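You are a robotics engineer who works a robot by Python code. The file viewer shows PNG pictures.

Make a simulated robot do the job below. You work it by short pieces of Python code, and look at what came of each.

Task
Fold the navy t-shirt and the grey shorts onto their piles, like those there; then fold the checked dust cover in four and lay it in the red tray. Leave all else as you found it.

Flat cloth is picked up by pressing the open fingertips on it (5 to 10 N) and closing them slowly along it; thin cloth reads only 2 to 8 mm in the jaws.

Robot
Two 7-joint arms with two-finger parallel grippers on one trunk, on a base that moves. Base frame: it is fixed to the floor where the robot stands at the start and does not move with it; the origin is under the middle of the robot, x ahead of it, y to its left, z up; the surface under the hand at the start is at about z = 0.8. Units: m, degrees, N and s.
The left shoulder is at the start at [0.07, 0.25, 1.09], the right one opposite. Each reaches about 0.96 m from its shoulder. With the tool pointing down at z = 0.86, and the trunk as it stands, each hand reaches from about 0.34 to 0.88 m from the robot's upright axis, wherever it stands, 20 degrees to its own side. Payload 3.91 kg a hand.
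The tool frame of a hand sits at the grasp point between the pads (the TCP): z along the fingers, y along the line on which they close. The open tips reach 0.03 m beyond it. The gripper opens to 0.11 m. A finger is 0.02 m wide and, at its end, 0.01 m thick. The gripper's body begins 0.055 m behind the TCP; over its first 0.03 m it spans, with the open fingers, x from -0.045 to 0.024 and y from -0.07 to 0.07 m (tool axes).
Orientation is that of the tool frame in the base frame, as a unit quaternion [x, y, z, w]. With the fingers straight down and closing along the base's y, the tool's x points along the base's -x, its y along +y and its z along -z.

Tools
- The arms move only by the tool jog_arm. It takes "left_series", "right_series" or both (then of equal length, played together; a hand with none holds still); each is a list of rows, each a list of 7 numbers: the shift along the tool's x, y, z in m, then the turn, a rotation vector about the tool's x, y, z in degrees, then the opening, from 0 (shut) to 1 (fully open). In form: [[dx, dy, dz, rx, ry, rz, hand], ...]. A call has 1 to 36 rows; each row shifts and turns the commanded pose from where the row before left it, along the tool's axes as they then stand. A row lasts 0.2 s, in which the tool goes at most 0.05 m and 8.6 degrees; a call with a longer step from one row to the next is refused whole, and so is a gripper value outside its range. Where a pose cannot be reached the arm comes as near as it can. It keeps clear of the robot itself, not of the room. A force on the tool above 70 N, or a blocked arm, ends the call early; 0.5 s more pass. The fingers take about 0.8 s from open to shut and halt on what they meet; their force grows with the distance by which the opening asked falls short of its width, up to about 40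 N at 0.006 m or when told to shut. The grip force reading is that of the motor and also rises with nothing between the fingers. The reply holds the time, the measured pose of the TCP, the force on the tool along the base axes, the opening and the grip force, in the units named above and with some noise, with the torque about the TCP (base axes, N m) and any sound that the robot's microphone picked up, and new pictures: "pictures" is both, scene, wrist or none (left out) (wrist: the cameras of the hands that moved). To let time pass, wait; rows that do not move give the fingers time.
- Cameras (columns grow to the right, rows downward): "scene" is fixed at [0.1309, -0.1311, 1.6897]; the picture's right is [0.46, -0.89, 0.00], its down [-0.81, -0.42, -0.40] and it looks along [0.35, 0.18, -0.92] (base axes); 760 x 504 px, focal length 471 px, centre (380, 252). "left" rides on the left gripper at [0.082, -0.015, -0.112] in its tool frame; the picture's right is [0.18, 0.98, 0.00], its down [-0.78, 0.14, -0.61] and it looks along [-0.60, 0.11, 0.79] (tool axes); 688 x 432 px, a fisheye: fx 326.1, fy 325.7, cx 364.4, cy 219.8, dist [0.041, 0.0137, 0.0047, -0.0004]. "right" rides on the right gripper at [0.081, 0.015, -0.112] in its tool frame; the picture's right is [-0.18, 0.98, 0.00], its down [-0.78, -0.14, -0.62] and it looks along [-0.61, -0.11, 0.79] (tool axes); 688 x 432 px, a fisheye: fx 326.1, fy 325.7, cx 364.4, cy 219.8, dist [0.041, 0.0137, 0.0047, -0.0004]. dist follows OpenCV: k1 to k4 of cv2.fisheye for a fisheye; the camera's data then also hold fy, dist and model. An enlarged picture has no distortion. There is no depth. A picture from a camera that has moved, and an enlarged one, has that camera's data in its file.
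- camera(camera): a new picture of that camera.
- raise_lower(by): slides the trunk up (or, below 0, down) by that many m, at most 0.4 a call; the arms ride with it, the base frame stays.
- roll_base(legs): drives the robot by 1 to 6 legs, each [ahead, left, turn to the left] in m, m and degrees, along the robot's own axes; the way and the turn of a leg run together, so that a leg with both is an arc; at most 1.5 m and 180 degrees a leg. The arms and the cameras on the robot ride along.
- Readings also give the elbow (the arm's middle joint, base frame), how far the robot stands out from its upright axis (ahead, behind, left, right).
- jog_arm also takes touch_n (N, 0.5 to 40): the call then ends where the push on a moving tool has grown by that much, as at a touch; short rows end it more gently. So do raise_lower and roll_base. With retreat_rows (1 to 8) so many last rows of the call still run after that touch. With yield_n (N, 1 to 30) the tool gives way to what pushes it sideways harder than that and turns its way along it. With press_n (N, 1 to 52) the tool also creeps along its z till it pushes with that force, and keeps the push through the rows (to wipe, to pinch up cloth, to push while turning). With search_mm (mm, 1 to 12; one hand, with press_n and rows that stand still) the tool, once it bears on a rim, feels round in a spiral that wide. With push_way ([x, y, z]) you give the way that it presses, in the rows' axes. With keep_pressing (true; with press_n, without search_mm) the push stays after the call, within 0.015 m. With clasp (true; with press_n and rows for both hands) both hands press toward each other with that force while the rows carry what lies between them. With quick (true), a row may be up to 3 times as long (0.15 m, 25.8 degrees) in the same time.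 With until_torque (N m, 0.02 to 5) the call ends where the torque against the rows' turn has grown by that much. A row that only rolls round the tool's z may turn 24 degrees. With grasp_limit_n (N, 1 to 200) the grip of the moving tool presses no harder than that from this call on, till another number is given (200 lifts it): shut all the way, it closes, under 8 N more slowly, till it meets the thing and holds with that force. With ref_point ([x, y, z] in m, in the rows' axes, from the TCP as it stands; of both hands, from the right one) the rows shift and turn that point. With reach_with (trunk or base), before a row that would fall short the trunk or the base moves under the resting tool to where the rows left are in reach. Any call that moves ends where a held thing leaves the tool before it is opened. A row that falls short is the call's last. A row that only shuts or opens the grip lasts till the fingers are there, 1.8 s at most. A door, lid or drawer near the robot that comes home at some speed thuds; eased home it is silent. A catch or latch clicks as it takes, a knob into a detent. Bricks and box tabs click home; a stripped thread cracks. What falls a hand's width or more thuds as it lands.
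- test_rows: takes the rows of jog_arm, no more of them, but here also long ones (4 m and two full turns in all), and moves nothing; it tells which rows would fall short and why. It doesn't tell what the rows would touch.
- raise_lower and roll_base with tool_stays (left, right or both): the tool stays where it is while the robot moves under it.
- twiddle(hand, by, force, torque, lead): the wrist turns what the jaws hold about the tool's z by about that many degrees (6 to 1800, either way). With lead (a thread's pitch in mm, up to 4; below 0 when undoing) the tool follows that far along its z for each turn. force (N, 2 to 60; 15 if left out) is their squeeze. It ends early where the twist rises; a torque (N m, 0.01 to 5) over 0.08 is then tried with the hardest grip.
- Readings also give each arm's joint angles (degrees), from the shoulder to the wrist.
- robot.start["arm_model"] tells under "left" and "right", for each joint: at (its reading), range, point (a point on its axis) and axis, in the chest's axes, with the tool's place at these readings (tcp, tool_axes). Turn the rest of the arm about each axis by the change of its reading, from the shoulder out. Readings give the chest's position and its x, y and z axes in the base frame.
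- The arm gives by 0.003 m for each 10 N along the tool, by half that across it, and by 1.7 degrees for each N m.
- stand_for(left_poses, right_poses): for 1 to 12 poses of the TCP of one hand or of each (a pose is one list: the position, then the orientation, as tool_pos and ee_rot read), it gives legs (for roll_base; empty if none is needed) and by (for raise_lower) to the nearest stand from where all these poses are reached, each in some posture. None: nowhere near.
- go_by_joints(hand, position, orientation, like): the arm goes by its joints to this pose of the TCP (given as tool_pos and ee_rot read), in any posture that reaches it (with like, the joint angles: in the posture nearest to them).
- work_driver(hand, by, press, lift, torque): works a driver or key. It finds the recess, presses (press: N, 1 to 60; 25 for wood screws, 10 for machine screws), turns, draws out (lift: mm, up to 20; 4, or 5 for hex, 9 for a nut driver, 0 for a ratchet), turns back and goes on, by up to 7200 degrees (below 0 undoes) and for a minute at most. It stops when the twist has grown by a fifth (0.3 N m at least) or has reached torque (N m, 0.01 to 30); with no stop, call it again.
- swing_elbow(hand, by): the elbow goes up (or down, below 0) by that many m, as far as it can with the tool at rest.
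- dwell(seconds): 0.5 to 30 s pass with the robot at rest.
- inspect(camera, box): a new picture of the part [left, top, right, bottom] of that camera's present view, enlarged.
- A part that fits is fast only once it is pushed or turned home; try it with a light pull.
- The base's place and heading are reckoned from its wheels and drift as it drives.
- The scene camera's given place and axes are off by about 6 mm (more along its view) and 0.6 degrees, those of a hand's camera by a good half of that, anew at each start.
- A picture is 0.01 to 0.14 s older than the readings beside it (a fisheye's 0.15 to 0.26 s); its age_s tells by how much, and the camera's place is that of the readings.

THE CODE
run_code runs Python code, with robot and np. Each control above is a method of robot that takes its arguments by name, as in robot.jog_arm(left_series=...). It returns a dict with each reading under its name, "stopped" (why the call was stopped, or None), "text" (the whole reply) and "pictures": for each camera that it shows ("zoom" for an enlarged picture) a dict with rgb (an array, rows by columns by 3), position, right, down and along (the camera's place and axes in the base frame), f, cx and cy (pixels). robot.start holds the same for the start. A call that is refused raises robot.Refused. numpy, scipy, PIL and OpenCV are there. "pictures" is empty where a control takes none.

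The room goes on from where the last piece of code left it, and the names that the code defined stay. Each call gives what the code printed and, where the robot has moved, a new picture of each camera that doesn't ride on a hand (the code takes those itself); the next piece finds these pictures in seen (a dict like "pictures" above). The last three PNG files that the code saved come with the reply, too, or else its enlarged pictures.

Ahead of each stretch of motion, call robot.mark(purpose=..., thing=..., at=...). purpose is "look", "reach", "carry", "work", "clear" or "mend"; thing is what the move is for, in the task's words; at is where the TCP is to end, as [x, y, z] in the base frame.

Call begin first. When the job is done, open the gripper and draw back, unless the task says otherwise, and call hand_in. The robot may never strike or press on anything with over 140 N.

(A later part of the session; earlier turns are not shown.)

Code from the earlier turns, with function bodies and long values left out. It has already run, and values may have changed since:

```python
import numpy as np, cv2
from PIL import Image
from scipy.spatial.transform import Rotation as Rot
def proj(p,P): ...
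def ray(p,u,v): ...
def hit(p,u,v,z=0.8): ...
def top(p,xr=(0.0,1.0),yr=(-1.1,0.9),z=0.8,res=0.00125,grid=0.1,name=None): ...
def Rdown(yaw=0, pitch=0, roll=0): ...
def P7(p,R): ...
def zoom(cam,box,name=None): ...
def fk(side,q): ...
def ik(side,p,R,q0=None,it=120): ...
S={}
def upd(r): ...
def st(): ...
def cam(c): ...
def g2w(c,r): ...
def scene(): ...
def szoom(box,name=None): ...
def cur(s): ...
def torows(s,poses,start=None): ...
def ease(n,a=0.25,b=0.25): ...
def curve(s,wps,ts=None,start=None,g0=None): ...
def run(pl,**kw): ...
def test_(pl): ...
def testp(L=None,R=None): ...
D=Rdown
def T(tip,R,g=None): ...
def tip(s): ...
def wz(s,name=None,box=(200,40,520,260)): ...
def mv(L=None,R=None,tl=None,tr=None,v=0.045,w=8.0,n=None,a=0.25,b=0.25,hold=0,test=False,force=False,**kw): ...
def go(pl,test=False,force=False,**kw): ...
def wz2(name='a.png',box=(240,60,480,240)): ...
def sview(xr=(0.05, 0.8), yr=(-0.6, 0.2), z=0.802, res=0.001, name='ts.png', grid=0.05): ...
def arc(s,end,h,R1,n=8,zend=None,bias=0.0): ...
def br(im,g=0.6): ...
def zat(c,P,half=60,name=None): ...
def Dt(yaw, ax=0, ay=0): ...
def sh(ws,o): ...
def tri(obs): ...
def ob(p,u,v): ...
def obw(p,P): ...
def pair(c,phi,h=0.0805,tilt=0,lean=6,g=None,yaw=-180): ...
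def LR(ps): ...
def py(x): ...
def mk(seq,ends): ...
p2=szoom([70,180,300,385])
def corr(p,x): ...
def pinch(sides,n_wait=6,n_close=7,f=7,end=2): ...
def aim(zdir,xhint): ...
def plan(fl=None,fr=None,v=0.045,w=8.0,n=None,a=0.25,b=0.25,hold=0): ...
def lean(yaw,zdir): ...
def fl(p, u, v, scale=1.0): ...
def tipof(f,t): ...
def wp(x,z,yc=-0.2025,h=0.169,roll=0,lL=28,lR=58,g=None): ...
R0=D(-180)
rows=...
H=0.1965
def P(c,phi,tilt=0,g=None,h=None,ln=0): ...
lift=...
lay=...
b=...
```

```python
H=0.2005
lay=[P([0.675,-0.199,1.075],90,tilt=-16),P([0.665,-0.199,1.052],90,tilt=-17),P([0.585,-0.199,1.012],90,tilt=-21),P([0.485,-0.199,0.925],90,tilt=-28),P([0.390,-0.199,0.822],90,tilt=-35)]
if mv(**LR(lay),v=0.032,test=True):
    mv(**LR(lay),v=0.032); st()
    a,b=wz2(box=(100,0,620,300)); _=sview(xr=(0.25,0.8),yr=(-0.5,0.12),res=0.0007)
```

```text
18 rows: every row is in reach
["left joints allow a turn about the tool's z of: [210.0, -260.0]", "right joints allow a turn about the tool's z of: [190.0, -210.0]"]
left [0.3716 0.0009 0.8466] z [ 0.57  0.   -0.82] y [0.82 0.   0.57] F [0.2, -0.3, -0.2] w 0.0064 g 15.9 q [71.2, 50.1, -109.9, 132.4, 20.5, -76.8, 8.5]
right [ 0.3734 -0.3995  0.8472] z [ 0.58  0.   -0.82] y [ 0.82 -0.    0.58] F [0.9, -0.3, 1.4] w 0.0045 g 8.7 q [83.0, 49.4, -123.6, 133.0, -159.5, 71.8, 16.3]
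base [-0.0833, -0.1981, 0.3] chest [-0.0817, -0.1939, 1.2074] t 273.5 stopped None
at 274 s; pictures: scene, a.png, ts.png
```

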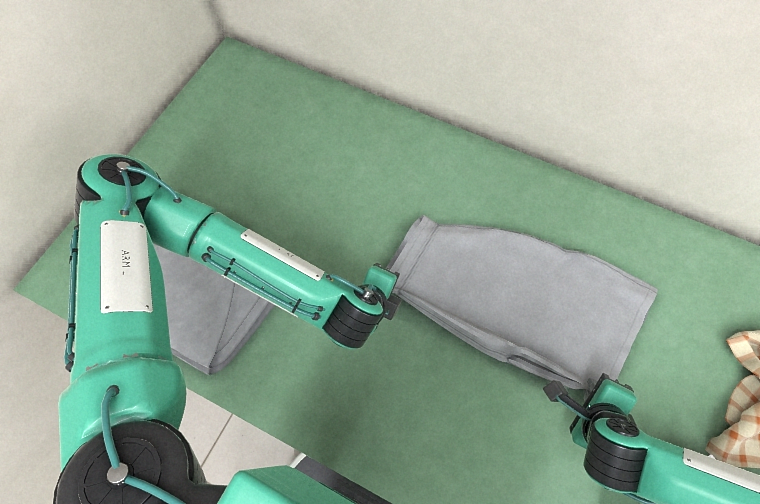

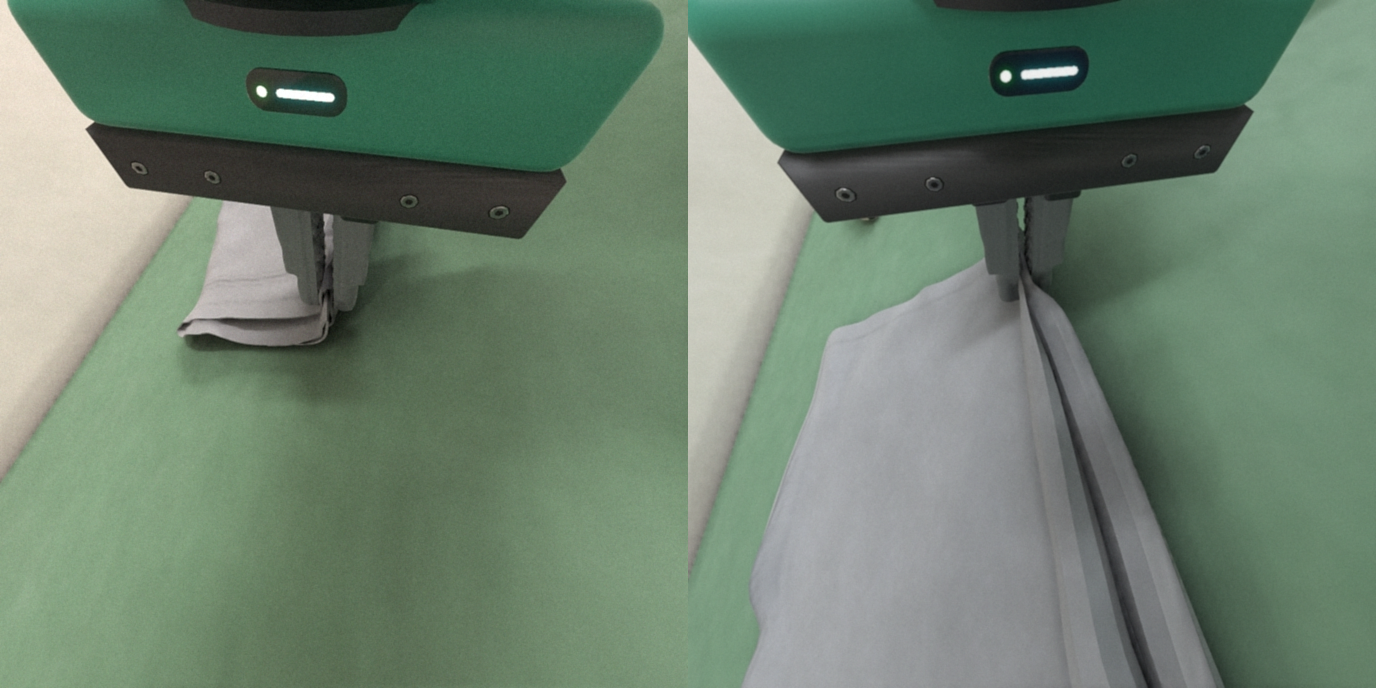

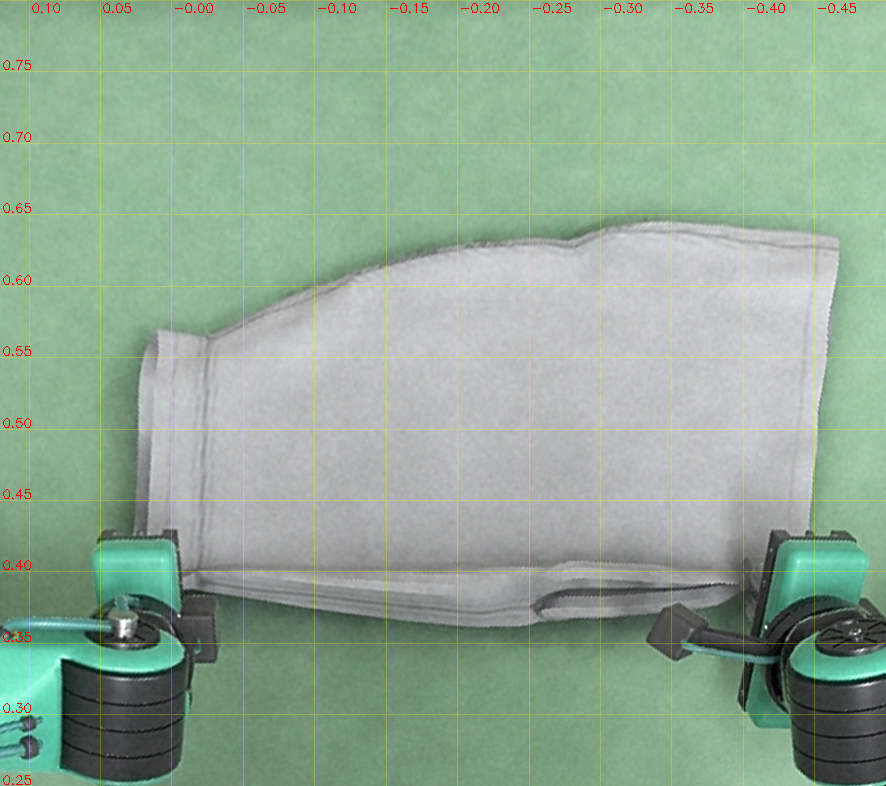

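```python
H=0.202
lay=[P([0.37,-0.199,0.818],90,tilt=-33),P([0.35,-0.199,0.816],90,tilt=-30)]
if mv(**LR(lay),v=0.02,test=True):
    mv(**LR(lay),v=0.02); st()
    a,b=wz2(box=(180,0,540,260)); _=sview(xr=(0.25,0.8),yr=(-0.5,0.12),res=0.0007)
```

```text
2 rows: every row is in reach
["left joints allow a turn about the tool's z of: [210.0, -260.0]", "right joints allow a turn about the tool's z of: [200.0, -200.0]"]
left [0.3358 0.003  0.8418] z [ 0.5   0.   -0.86] y [ 0.86 -0.    0.5 ] F [0.2, -0.8, 0.0] w 0.0064 g 15.0 q [70.1, 51.3, -110.4, 135.8, 23.4, -78.2, 8.3]
right [ 0.3347 -0.4006  0.8423] z [ 0.5  -0.   -0.87] y [0.87 0.   0.5 ] F [1.2, -0.1, 2.3] w 0.0045 g 7.8 q [82.8, 49.7, -125.1, 136.5, -156.2, 73.4, 16.6]
base [-0.0833, -0.1981, 0.3] chest [-0.0818, -0.1939, 1.2076] t 274.4 stopped None
at 274 s; pictures: scene, a.png, ts.png
```

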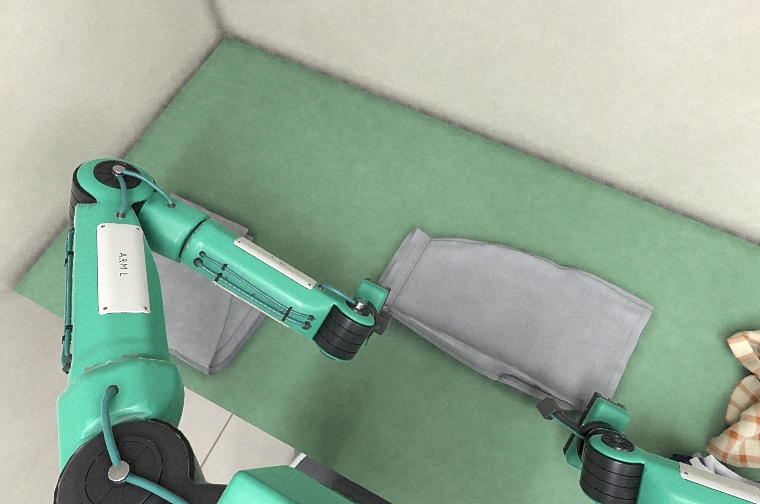

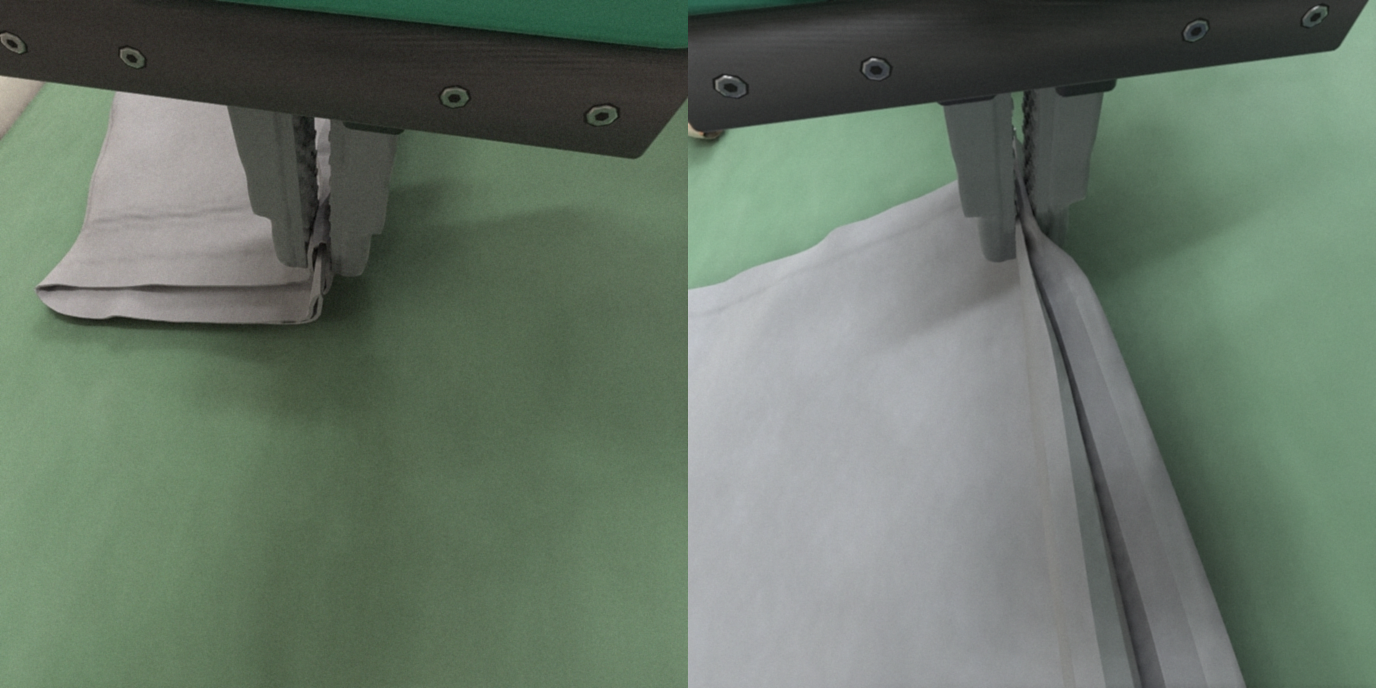

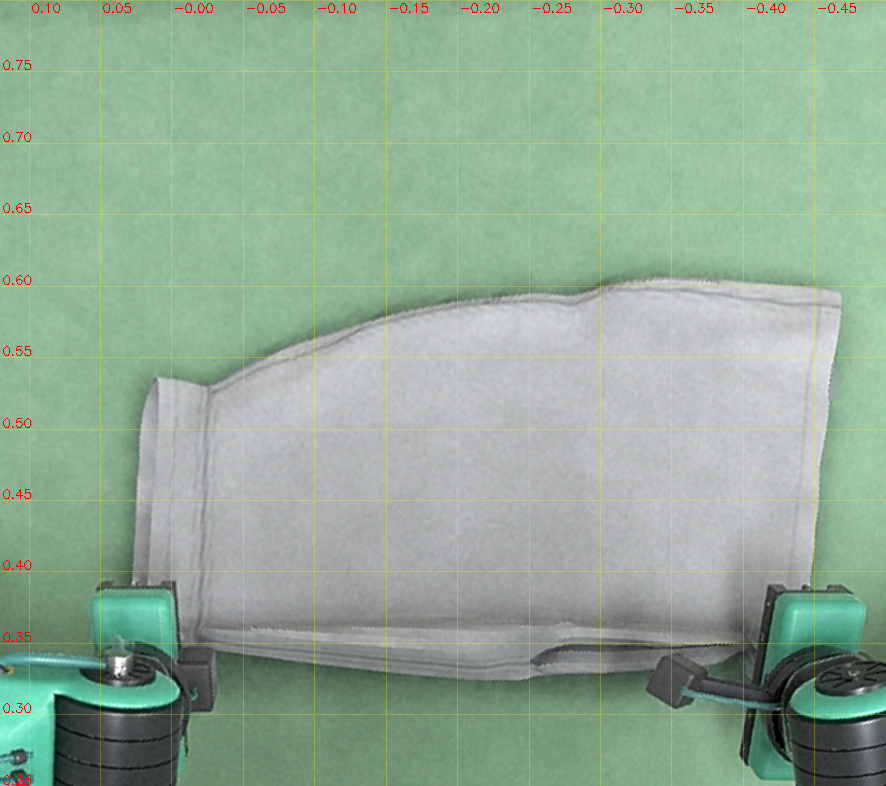

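```python
robot.mark(purpose='clear',thing='grey shorts',at=[0.35,-0.24,0.93])
pl={}
for i,s in enumerate(('left','right')):
    pre=[P([0.349,-0.199,0.817],90,tilt=-30,g=0.2)[i],P([0.341,-0.199,0.820],90,tilt=-28,g=0.3)[i],P([0.326,-0.199,0.828],90,tilt=-24,g=0.3)[i],P([0.315,-0.199,0.848],90,tilt=-18,g=0.3)[i]]
    if s=='left': e=[T([0.33,-0.04,0.895],D(-70,8),0.45),T([0.352,-0.235,0.90],D(0),0.55)]
    else: e=[T([0.39,-0.385,0.90],D(-70,8),0.45),T([0.57,-0.235,0.90],D(0),0.55)]
    pl[s]=(torows(s,pre),curve(s,e,ts=[.3,1],start=pre[-1][:2],g0=0.3))
q=plan(pl['left'][1],pl['right'][1],a=0.1)
q={s+'_series':pl[s][0]+q[s+'_series'] for s in pl}
if go(q,test=True):
    go(q); st()
    a,b=wz2(box=(100,0,620,260))
    i1=top(a,xr=(0.25,0.65),yr=(-0.5,0.05),z=0.808,res=0.0008,grid=0.05); i2=top(b,xr=(0.25,0.65),yr=(-0.5,0.05),z=0.808,res=0.0008,grid=0.05)
    i3,_=sview(xr=(0.25,0.65),yr=(-0.5,0.05),z=0.808,res=0.0008,name=None)
    Image.fromarray(np.vstack([np.hstack([i1,i2]),np.hstack([i3,i3*0])])).save('c.png')
```

```text
19 rows: every row is in reach
["left joints allow a turn about the tool's z of: [270.0, -80.0]", "right joints allow a turn about the tool's z of: [300.0, -50.0]"]
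left [ 0.3522 -0.2357  0.9303] z [-0.01 -0.   -1.  ] y [-0.  1.  0.] F [0.1, 0.3, -0.1] w 0.0605 g 0.0 q [77.6, 13.8, -91.0, 109.9, 77.4, -90.4, 96.1]
right [ 0.5702 -0.2353  0.9299] z [ 0.  0. -1.] y [-0.  1.  0.] F [0.0, 0.2, 0.0] w 0.0605 g 0.1 q [93.2, 16.7, -108.0, 78.8, -83.8, 73.5, -119.0]
base [-0.0833, -0.1981, 0.3] chest [-0.0801, -0.1942, 1.2082] t 279.0 stopped None
at 279 s; pictures: scene, a.png, c.png
```

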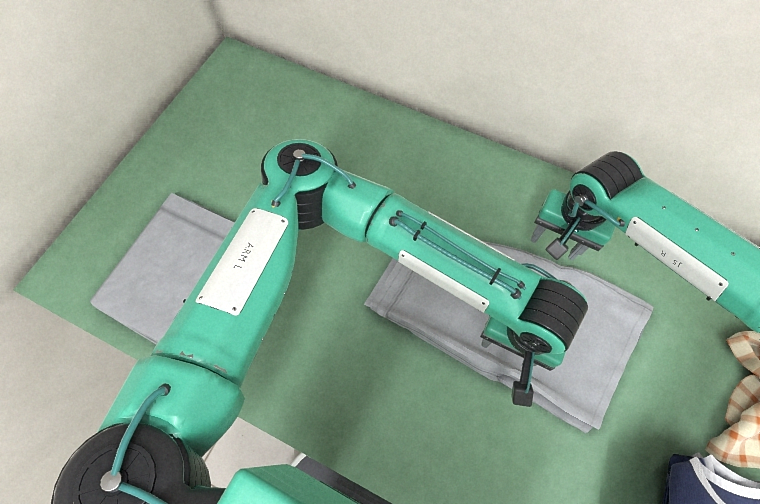

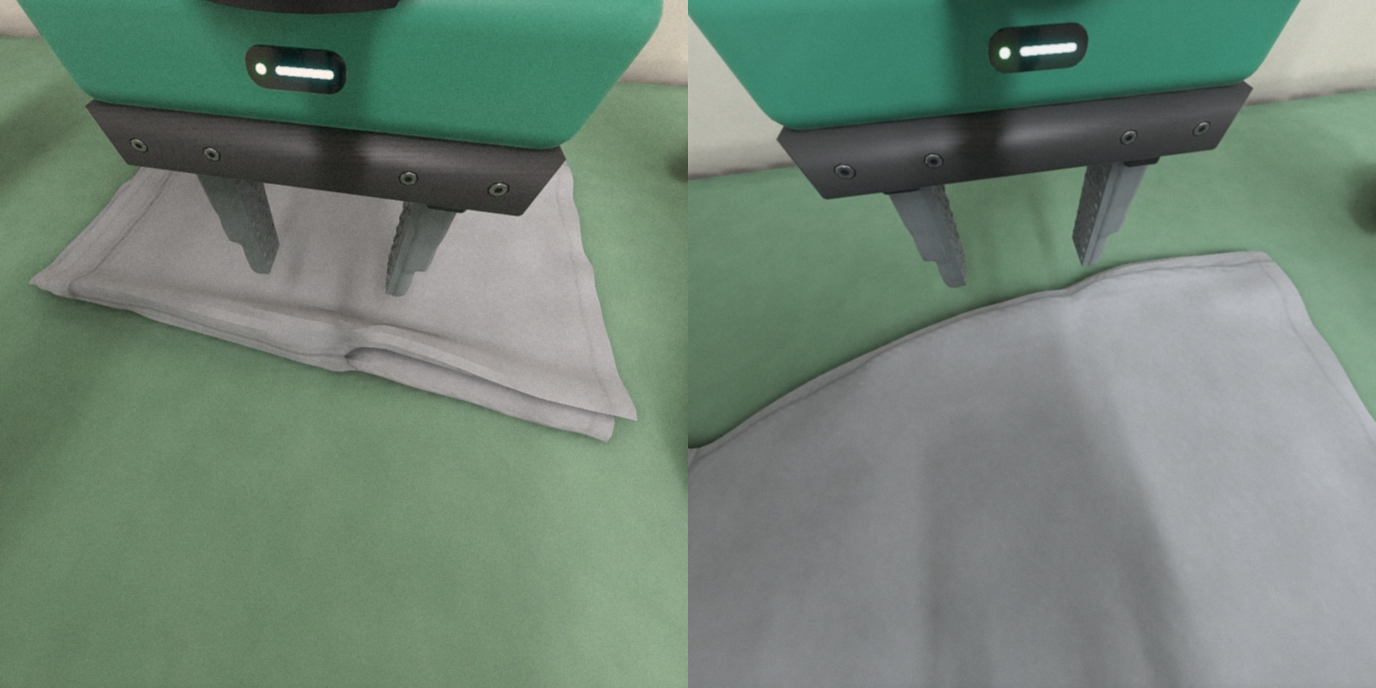

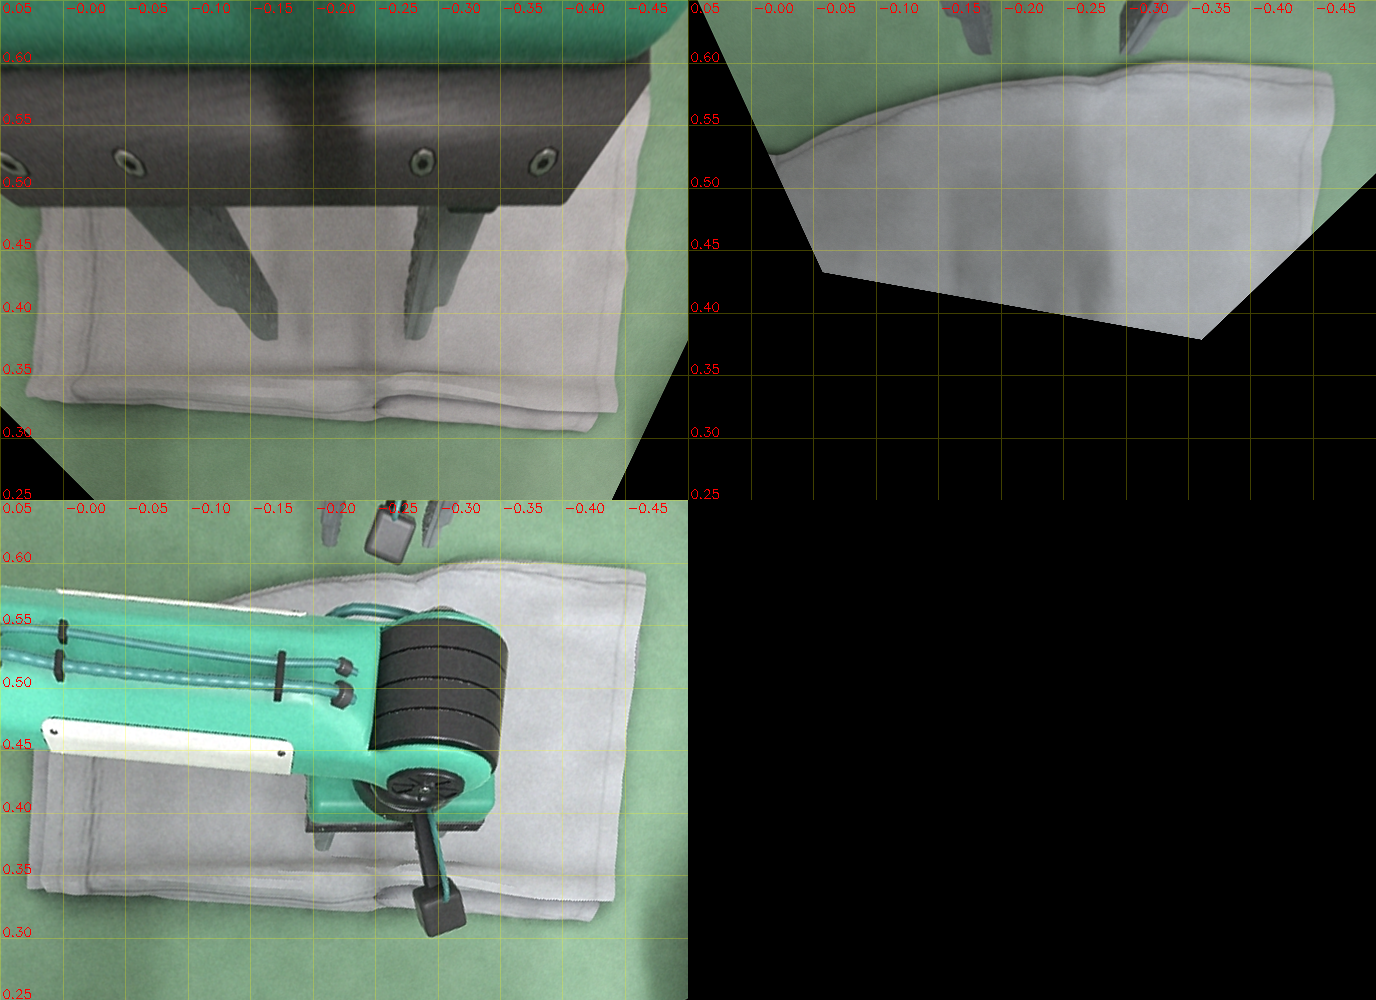

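```python
robot.mark(purpose='reach',thing='grey shorts',at=[0.338,-0.241,0.836])
mv(L=[T([0.338,-0.241,0.828],D(-3),0.56)],R=[T([0.571,-0.253,0.828],D(-3),0.56)],v=0.03)
r=pinch(['left','right'],n_wait=9,n_close=10,f=10); st()
a,b=wz2(); 
```

```text
["left joints allow a turn about the tool's z of: [270.0, -100.0]", "right joints allow a turn about the tool's z of: [290.0, -50.0]"]
["left joints allow a turn about the tool's z of: [270.0, -100.0]", "right joints allow a turn about the tool's z of: [290.0, -50.0]"]
left [ 0.3384 -0.2405  0.8326] z [ 0.01  0.   -1.  ] y [0.06 1.   0.  ] F [1.7, 0.9, 11.8] w 0.0076 g 14.1 q [70.3, 12.5, -98.3, 106.1, 67.4, -83.9, 92.7]
right [ 0.5708 -0.2521  0.8338] z [-0.  0. -1.] y [0.05 1.   0.  ] F [-1.1, 0.2, 9.5] w 0.0076 g 12.6 q [85.1, 16.2, -110.8, 74.0, -88.4, 67.2, -118.4]
base [-0.0833, -0.1981, 0.3] chest [-0.0823, -0.1939, 1.2075] t 291.7 stopped None
at 292 s; pictures: scene, a.png
```

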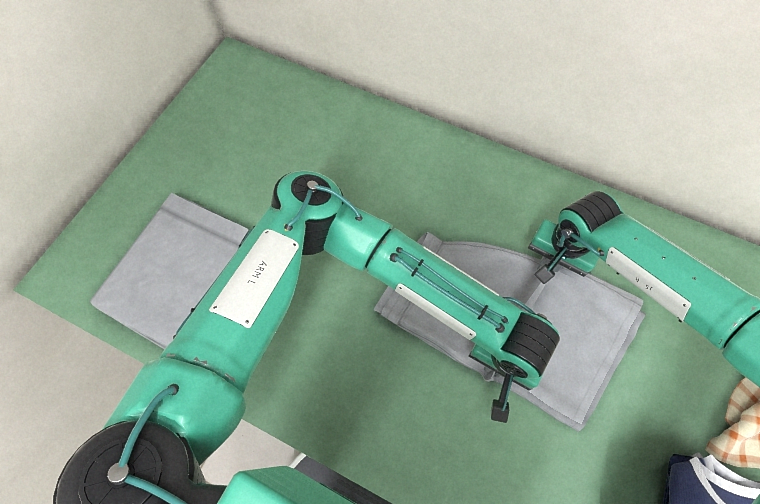

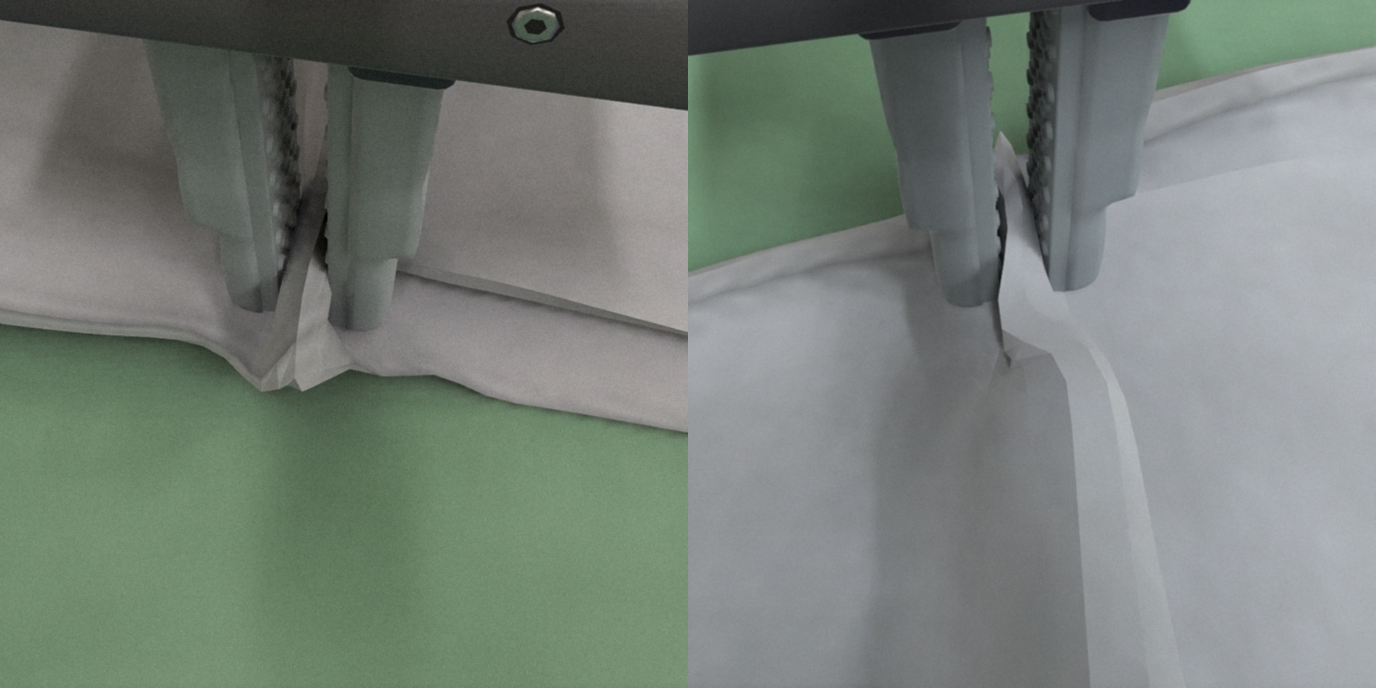

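```python
ps3=scene(); print('wall/floor line',hit(ps3,160,375,0),hit(ps3,78,502,0),'table left edge',hit(ps3,15,290),hit(ps3,225,38))
def virt(ws,stand):
    # poses as they would be in the present stand if the robot stood at 'stand' (x,y,heading)
    bx,by,bh=S['robot x, y, heading']; Z=Rot.from_euler('z',bh-stand[2],degrees=True)
    return [(Z.apply(np.array(w[0])-[stand[0],stand[1],0])+[bx,by,0],Z*w[1])+tuple(w[2:]) for w in ws]
H=0.1168
def Q(c,phi,tilt=0,g=None,h=None):
    # left hand near (-x) at phi=0; tilt>0 leans the fingers toward the pair's +y (the waist)
    h=H if h is None else h
    Z=Rot.from_euler('z',phi,degrees=True); c=np.array(c,float); TL=Rot.from_euler('x',tilt,degrees=True)
    return (T(c+Z.apply([-h,0,0]),Z*TL*D(0),g),T(c+Z.apply([h,0,0]),Z*TL*D(0),g))
layS=[Q([0.37,0.348,1.10],-89,12),Q([0.30,0.348,1.05],-89,18),Q([0.2,0.347,0.96],-89,28),Q([0.125,0.346,0.862],-89,36)]
print(layS[-1][0][0],layS[-1][0][1].apply([0,0,1]))
liftS=[Q([0.4546,-0.246,0.95],-3),Q([0.46,-0.24,1.07],-8)]
for stand in([-0.2,-0.07,30],[-0.25,-0.06,30],[-0.25,-0.05,20],[-0.2,-0.08,40],[-0.15,-0.1,45],[-0.28,0.0,20]):
    d=LR(layS); l=LR(liftS)
    print(stand,end=' '); testp(L=l['L']+virt(d['L'],stand),R=l['R']+virt(d['R'],stand))
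```

```text
wall/floor line [-0.01860175  0.67688133  0.        ] [-0.45527756  0.66178749  0.        ] table left edge [0.04825353 0.65320886 0.8       ] [0.79077561 0.66993025 0.8       ]
[0.10533069 0.46247446 0.88627051] [ 0.58769573  0.01025827 -0.80901699]
[-0.2, -0.07, 30] 6 rows: every row is in reach
[-0.25, -0.06, 30] 6 rows: every row is in reach
[-0.25, -0.05, 20] 6 rows: every row is in reach
[-0.2, -0.08, 40] 6 rows: left hand would fall short: row 3 (row 3: the arm would meet the other arm; short by 0.203 m and 68.0 degrees; another posture of the arm reaches the last pose; with reach_with the robot looks for a place from which the rows are in reach)
[-0.15, -0.1, 45] 6 rows: left hand would fall short: row 3 (row 3: the arm would meet the other arm; short by 0.206 m and 76.0 degrees; another posture of the arm reaches the last pose; with reach_with the robot looks for a place from which the rows are in reach)
[-0.28, 0.0, 20] 6 rows: every row is in reach
at 292 s; pictures: scene
```

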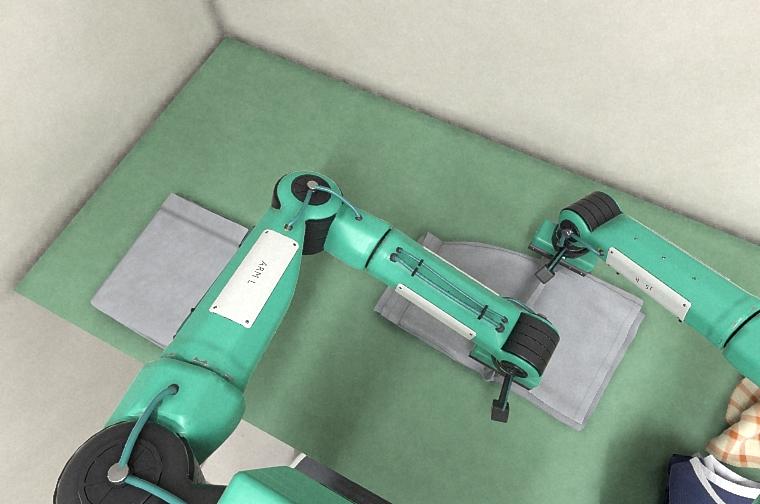

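```python
stand=[-0.225,-0.08,25]
hi=virt([Q([0.36,0.348,1.125],-89,10)[0],Q([0.36,0.348,1.125],-89,10)[1]],stand)
d=LR(layS)
lift=[Q([0.4546,-0.246,0.93],-3),Q([0.457,-0.24,1.06],-8),Q([0.53,-0.17,1.12],-62,4),tuple(hi)]
testp(L=LR(lift)['L']+virt(d['L'],stand),R=LR(lift)['R']+virt(d['R'],stand))
def leg_to(stand):
    bx,by,bh=S['robot x, y, heading']; th=np.radians(stand[2]-bh)
    dd=Rot.from_euler('z',-bh,degrees=True).apply([stand[0]-bx,stand[1]-by,0])[:2]
    V=np.eye(2) if abs(th)<1e-4 else np.array([[np.sin(th),-(1-np.cos(th))],[1-np.cos(th),np.sin(th)]])/th
    al=np.linalg.solve(V,dd); return [float(al[0]),float(al[1]),float(np.degrees(th))]
if mv(**LR(lift),v=0.04,w=6.5,test=True):
    robot.mark(purpose='carry',thing='grey shorts',at=[0.105,0.462,0.886])
    mv(**LR(lift),v=0.04,w=6.5); st(); print(S['left_elbow'])
    a,b=wz2(box=(100,0,620,300)); p=szoom([300,20,680,360],'b.png')
```

```text
8 rows: every row is in reach
29 rows: every row is in reach
["left joints allow a turn about the tool's z of: [90.0, -250.0]", "right joints allow a turn about the tool's z of: [190.0, -170.0]"]
left [0.6714 0.0567 1.147 ] z [ 0.15 -0.07 -0.99] y [ 0.9  -0.4   0.17] F [-1.1, -1.5, -1.4] w 0.007 g 12.5 q [97.0, 32.3, -81.9, 66.5, 89.1, -93.6, -79.6]
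right [ 0.5753 -0.1563  1.15  ] z [ 0.16 -0.07 -0.98] y [ 0.9  -0.4   0.17] F [1.5, 0.9, 1.9] w 0.0062 g 5.6 q [115.8, 5.4, -109.3, 73.0, -70.8, 82.5, -2.9]
base [-0.0833, -0.1981, 0.3] chest [-0.0795, -0.1928, 1.2074] t 297.9 stopped None
[0.3271, 0.2562, 1.253]
at 299 s; pictures: scene, a.png, b.png
```

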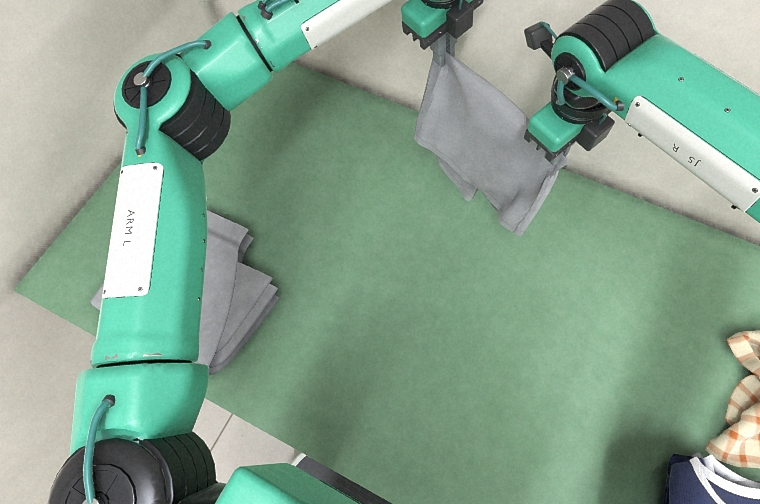

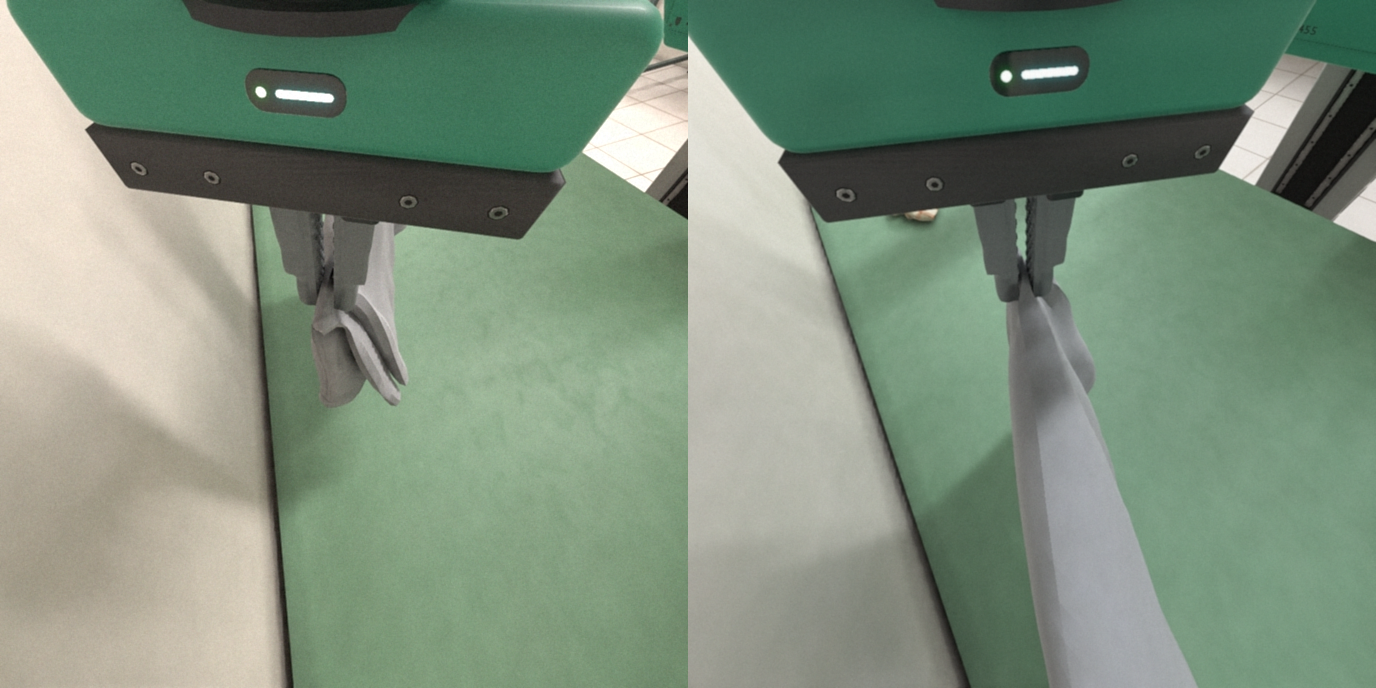

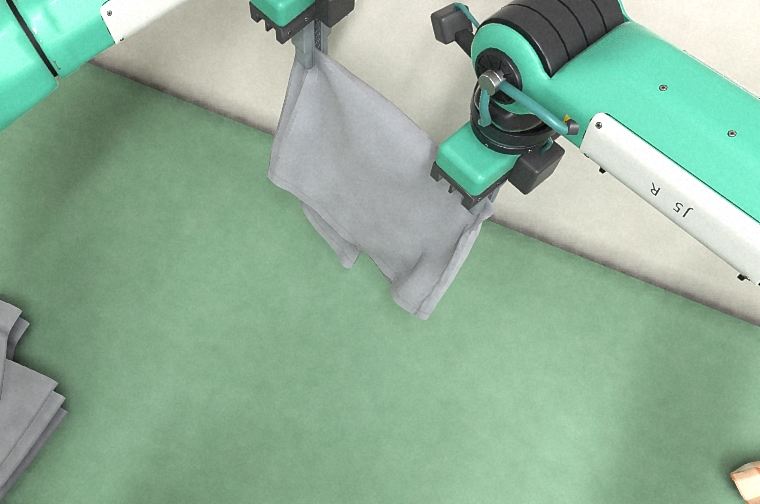

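```python
r=upd(robot.roll_base(legs=[leg_to(stand)])); st(); print(S['left_elbow'])
a,b=wz2(box=(100,0,620,260))
i1=top(a,xr=(0.0,0.45),yr=(0.12,0.6),z=0.835,res=0.0008,grid=0.05); i2=top(b,xr=(0.0,0.45),yr=(0.12,0.6),z=0.835,res=0.0008,grid=0.05); i3=top(p2,xr=(0.0,0.45),yr=(0.12,0.6),z=0.835,res=0.0008,grid=0.05)
Image.fromarray(np.hstack([i1,i2,i3])).save('c.png')
```

```text
left [0.358  0.4735 1.1468] z [ 0.17 -0.   -0.99] y [0.99 0.02 0.17] F [-0.3, -1.7, -0.9] w 0.007 g 12.1 q [97.0, 32.3, -81.9, 66.5, 89.0, -93.5, -79.5]
right [0.3597 0.2399 1.1495] z [ 0.17 -0.   -0.98] y [0.98 0.01 0.17] F [1.0, 1.5, 2.0] w 0.0059 g 5.7 q [115.7, 5.4, -109.3, 73.0, -70.8, 82.5, -3.0]
base [-0.2256, -0.0722, 25.2] chest [-0.2201, -0.0669, 1.2073] t 301.5 stopped None
[-0.0382, 0.511, 1.253]
at 303 s; pictures: scene, a.png, c.png
```

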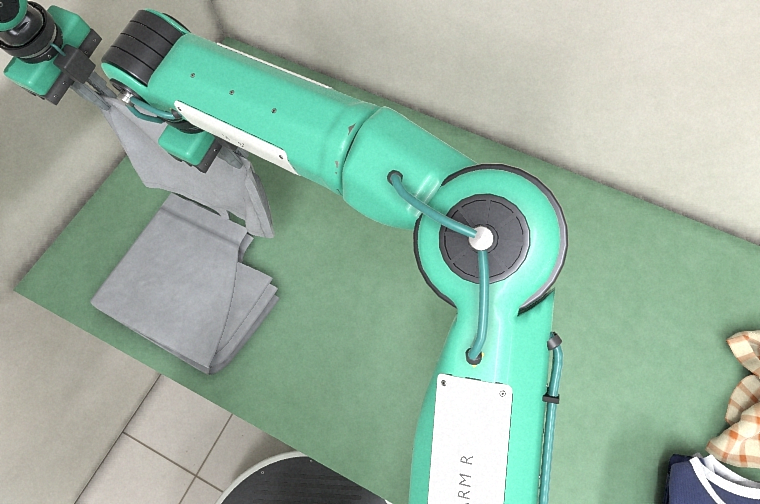

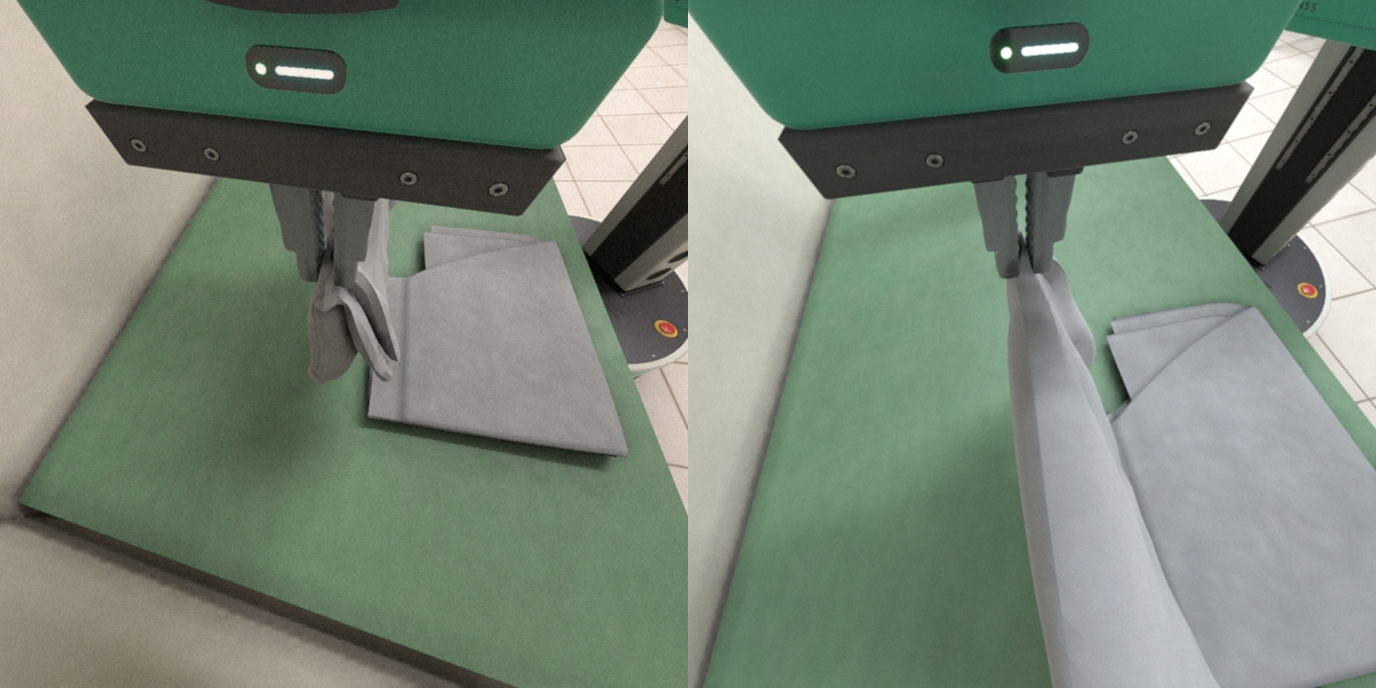

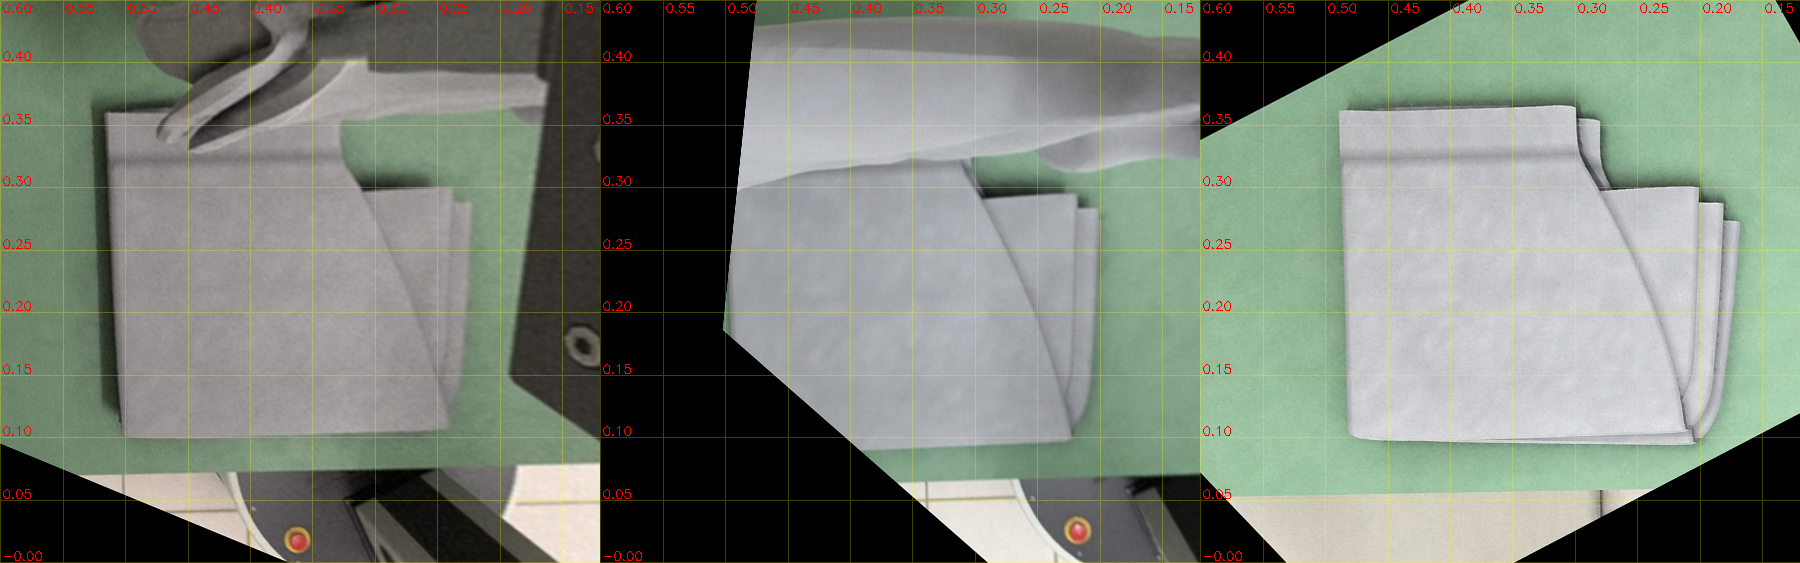

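```python
def qy(x): return 0.36+(x-0.121)*0.045
lay=[Q([0.405,qy(0.405),1.085],-87.5,11),Q([0.395,qy(0.39),1.05],-87.5,13),Q([0.335,qy(0.335),1.003],-87.5,18),Q([0.225,qy(0.225),0.925],-87.5,29),Q([0.122,qy(0.121),0.846],-87.5,40)]
if mv(**LR(lay),v=0.03,test=True):
    mv(**LR(lay),v=0.03); st(); print(S['left_elbow'])
    a,b=wz2(box=(100,0,620,260)); _=sview(xr=(0.0,0.45),yr=(0.12,0.6),z=0.83,res=0.0006)
```

```text
20 rows: every row is in reach
["left joints allow a turn about the tool's z of: [130.0, -230.0]", "right joints allow a turn about the tool's z of: [140.0, -230.0]"]
left [0.0977 0.4758 0.869 ] z [ 0.64  0.03 -0.76] y [0.76 0.03 0.65] F [1.0, -1.7, 0.4] w 0.0073 g 12.3 q [59.0, 78.2, -88.6, 120.6, 40.8, -34.2, -47.8]
right [0.1078 0.2433 0.8694] z [ 0.64  0.03 -0.77] y [0.76 0.04 0.64] F [1.3, 1.3, 2.5] w 0.0059 g 5.5 q [88.5, -17.4, -118.5, 97.4, -120.8, 94.3, 54.2]
base [-0.2254, -0.0723, 25.1] chest [-0.2227, -0.0663, 1.2089] t 310.4 stopped None
[-0.352, 0.5739, 1.1571]
at 310 s; pictures: scene, a.png, ts.png
```

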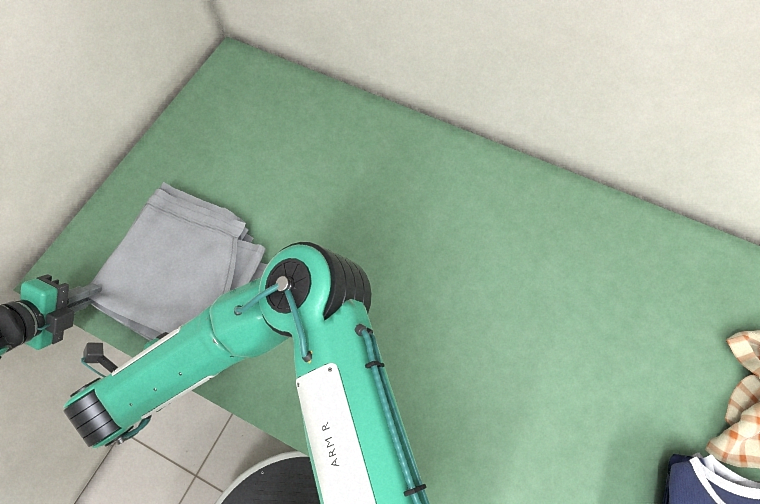

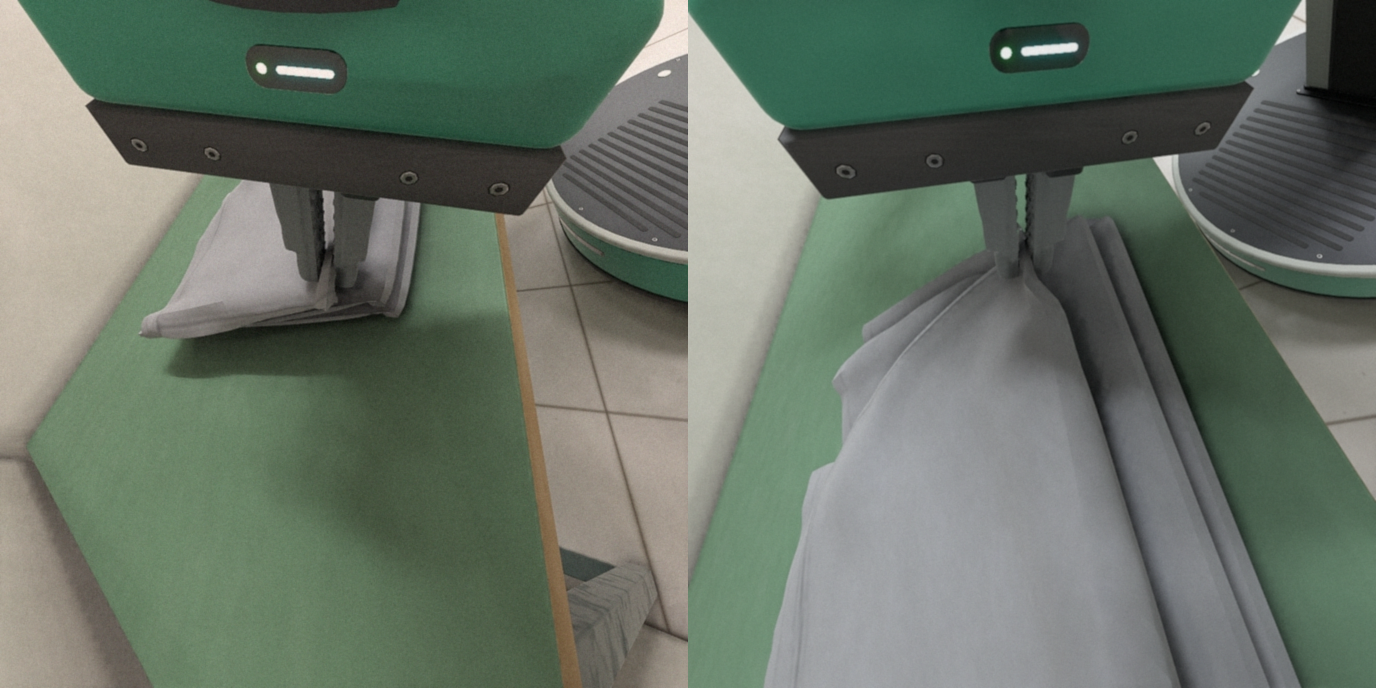

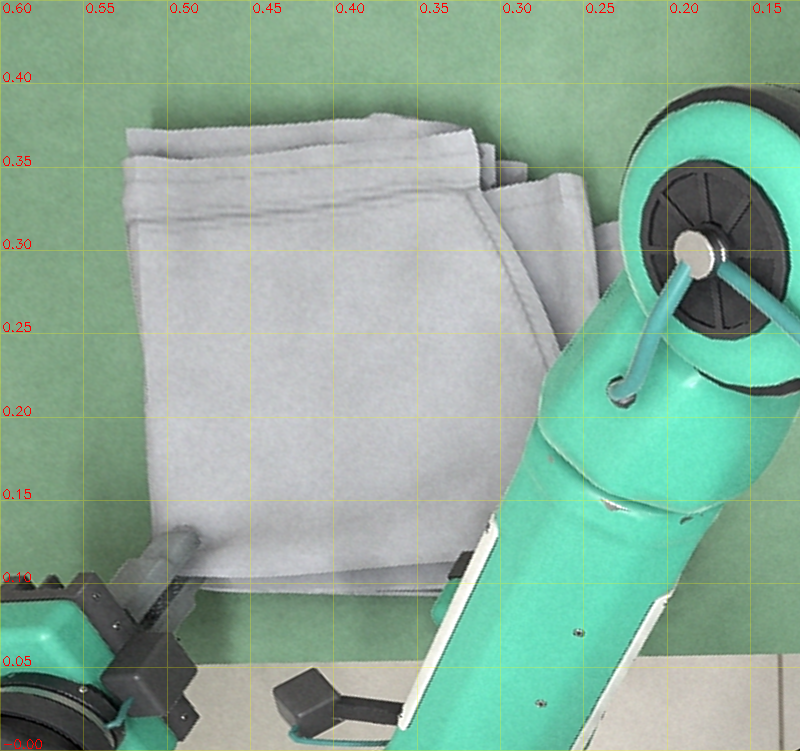

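```python
robot.mark(purpose='clear',thing='grey shorts',at=[0.2,0.36,1.06])
pl={}
for i,s in enumerate(('left','right')):
    pre=[Q([0.117,0.354,0.844],-87.5,41,g=0.0)[i],Q([0.115,0.353,0.844],-87.5,41,g=0.2)[i],Q([0.108,0.353,0.848],-87.5,39,g=0.3)[i],Q([0.094,0.353,0.858],-87.5,35,g=0.3)[i],Q([0.085,0.351,0.88],-87.5,28,g=0.3)[i]]
    if s=='left': e=[T([0.11,0.44,0.94],D(-75,12),0.4),T([0.17,0.33,1.04],D(-20),0.45)]
    else: e=[T([0.12,0.20,0.94],D(-75,12),0.4),T([0.29,0.02,1.04],D(-20),0.45)]
    pl[s]=(torows(s,pre),curve(s,e,ts=[.3,1],start=pre[-1][:2],g0=0.3))
q=plan(pl['left'][1],pl['right'][1],a=0.1)
q={s+'_series':pl[s][0]+q[s+'_series'] for s in pl}
if go(q,test=True):
    go(q); st(); print(S['left_elbow'])
    a,b=wz2(box=(100,0,620,260)); _=sview(xr=(0.0,0.45),yr=(0.12,0.6),z=0.83,res=0.0006)
```

```text
18 rows: every row is in reach
["left joints allow a turn about the tool's z of: [190.0, -150.0]", "right joints allow a turn about the tool's z of: [230.0, -110.0]"]
left [0.1702 0.3304 1.0701] z [ 0. -0. -1.] y [ 0.34  0.94 -0.  ] F [-0.3, 0.4, -0.1] w 0.0496 g 0.0 q [91.4, 46.4, -83.1, 113.0, 93.8, -96.6, 22.0]
right [0.2899 0.0169 1.0694] z [-0.    0.01 -1.  ] y [0.34 0.94 0.01] F [0.2, 0.0, 1.6] w 0.0498 g 0.0 q [93.1, 40.1, -85.0, 115.5, -85.1, 94.9, -59.1]
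base [-0.2254, -0.0723, 25.1] chest [-0.2212, -0.068, 1.2068] t 314.5 stopped None
[-0.122, 0.5589, 1.2171]
at 315 s; pictures: scene, a.png, ts.png
```

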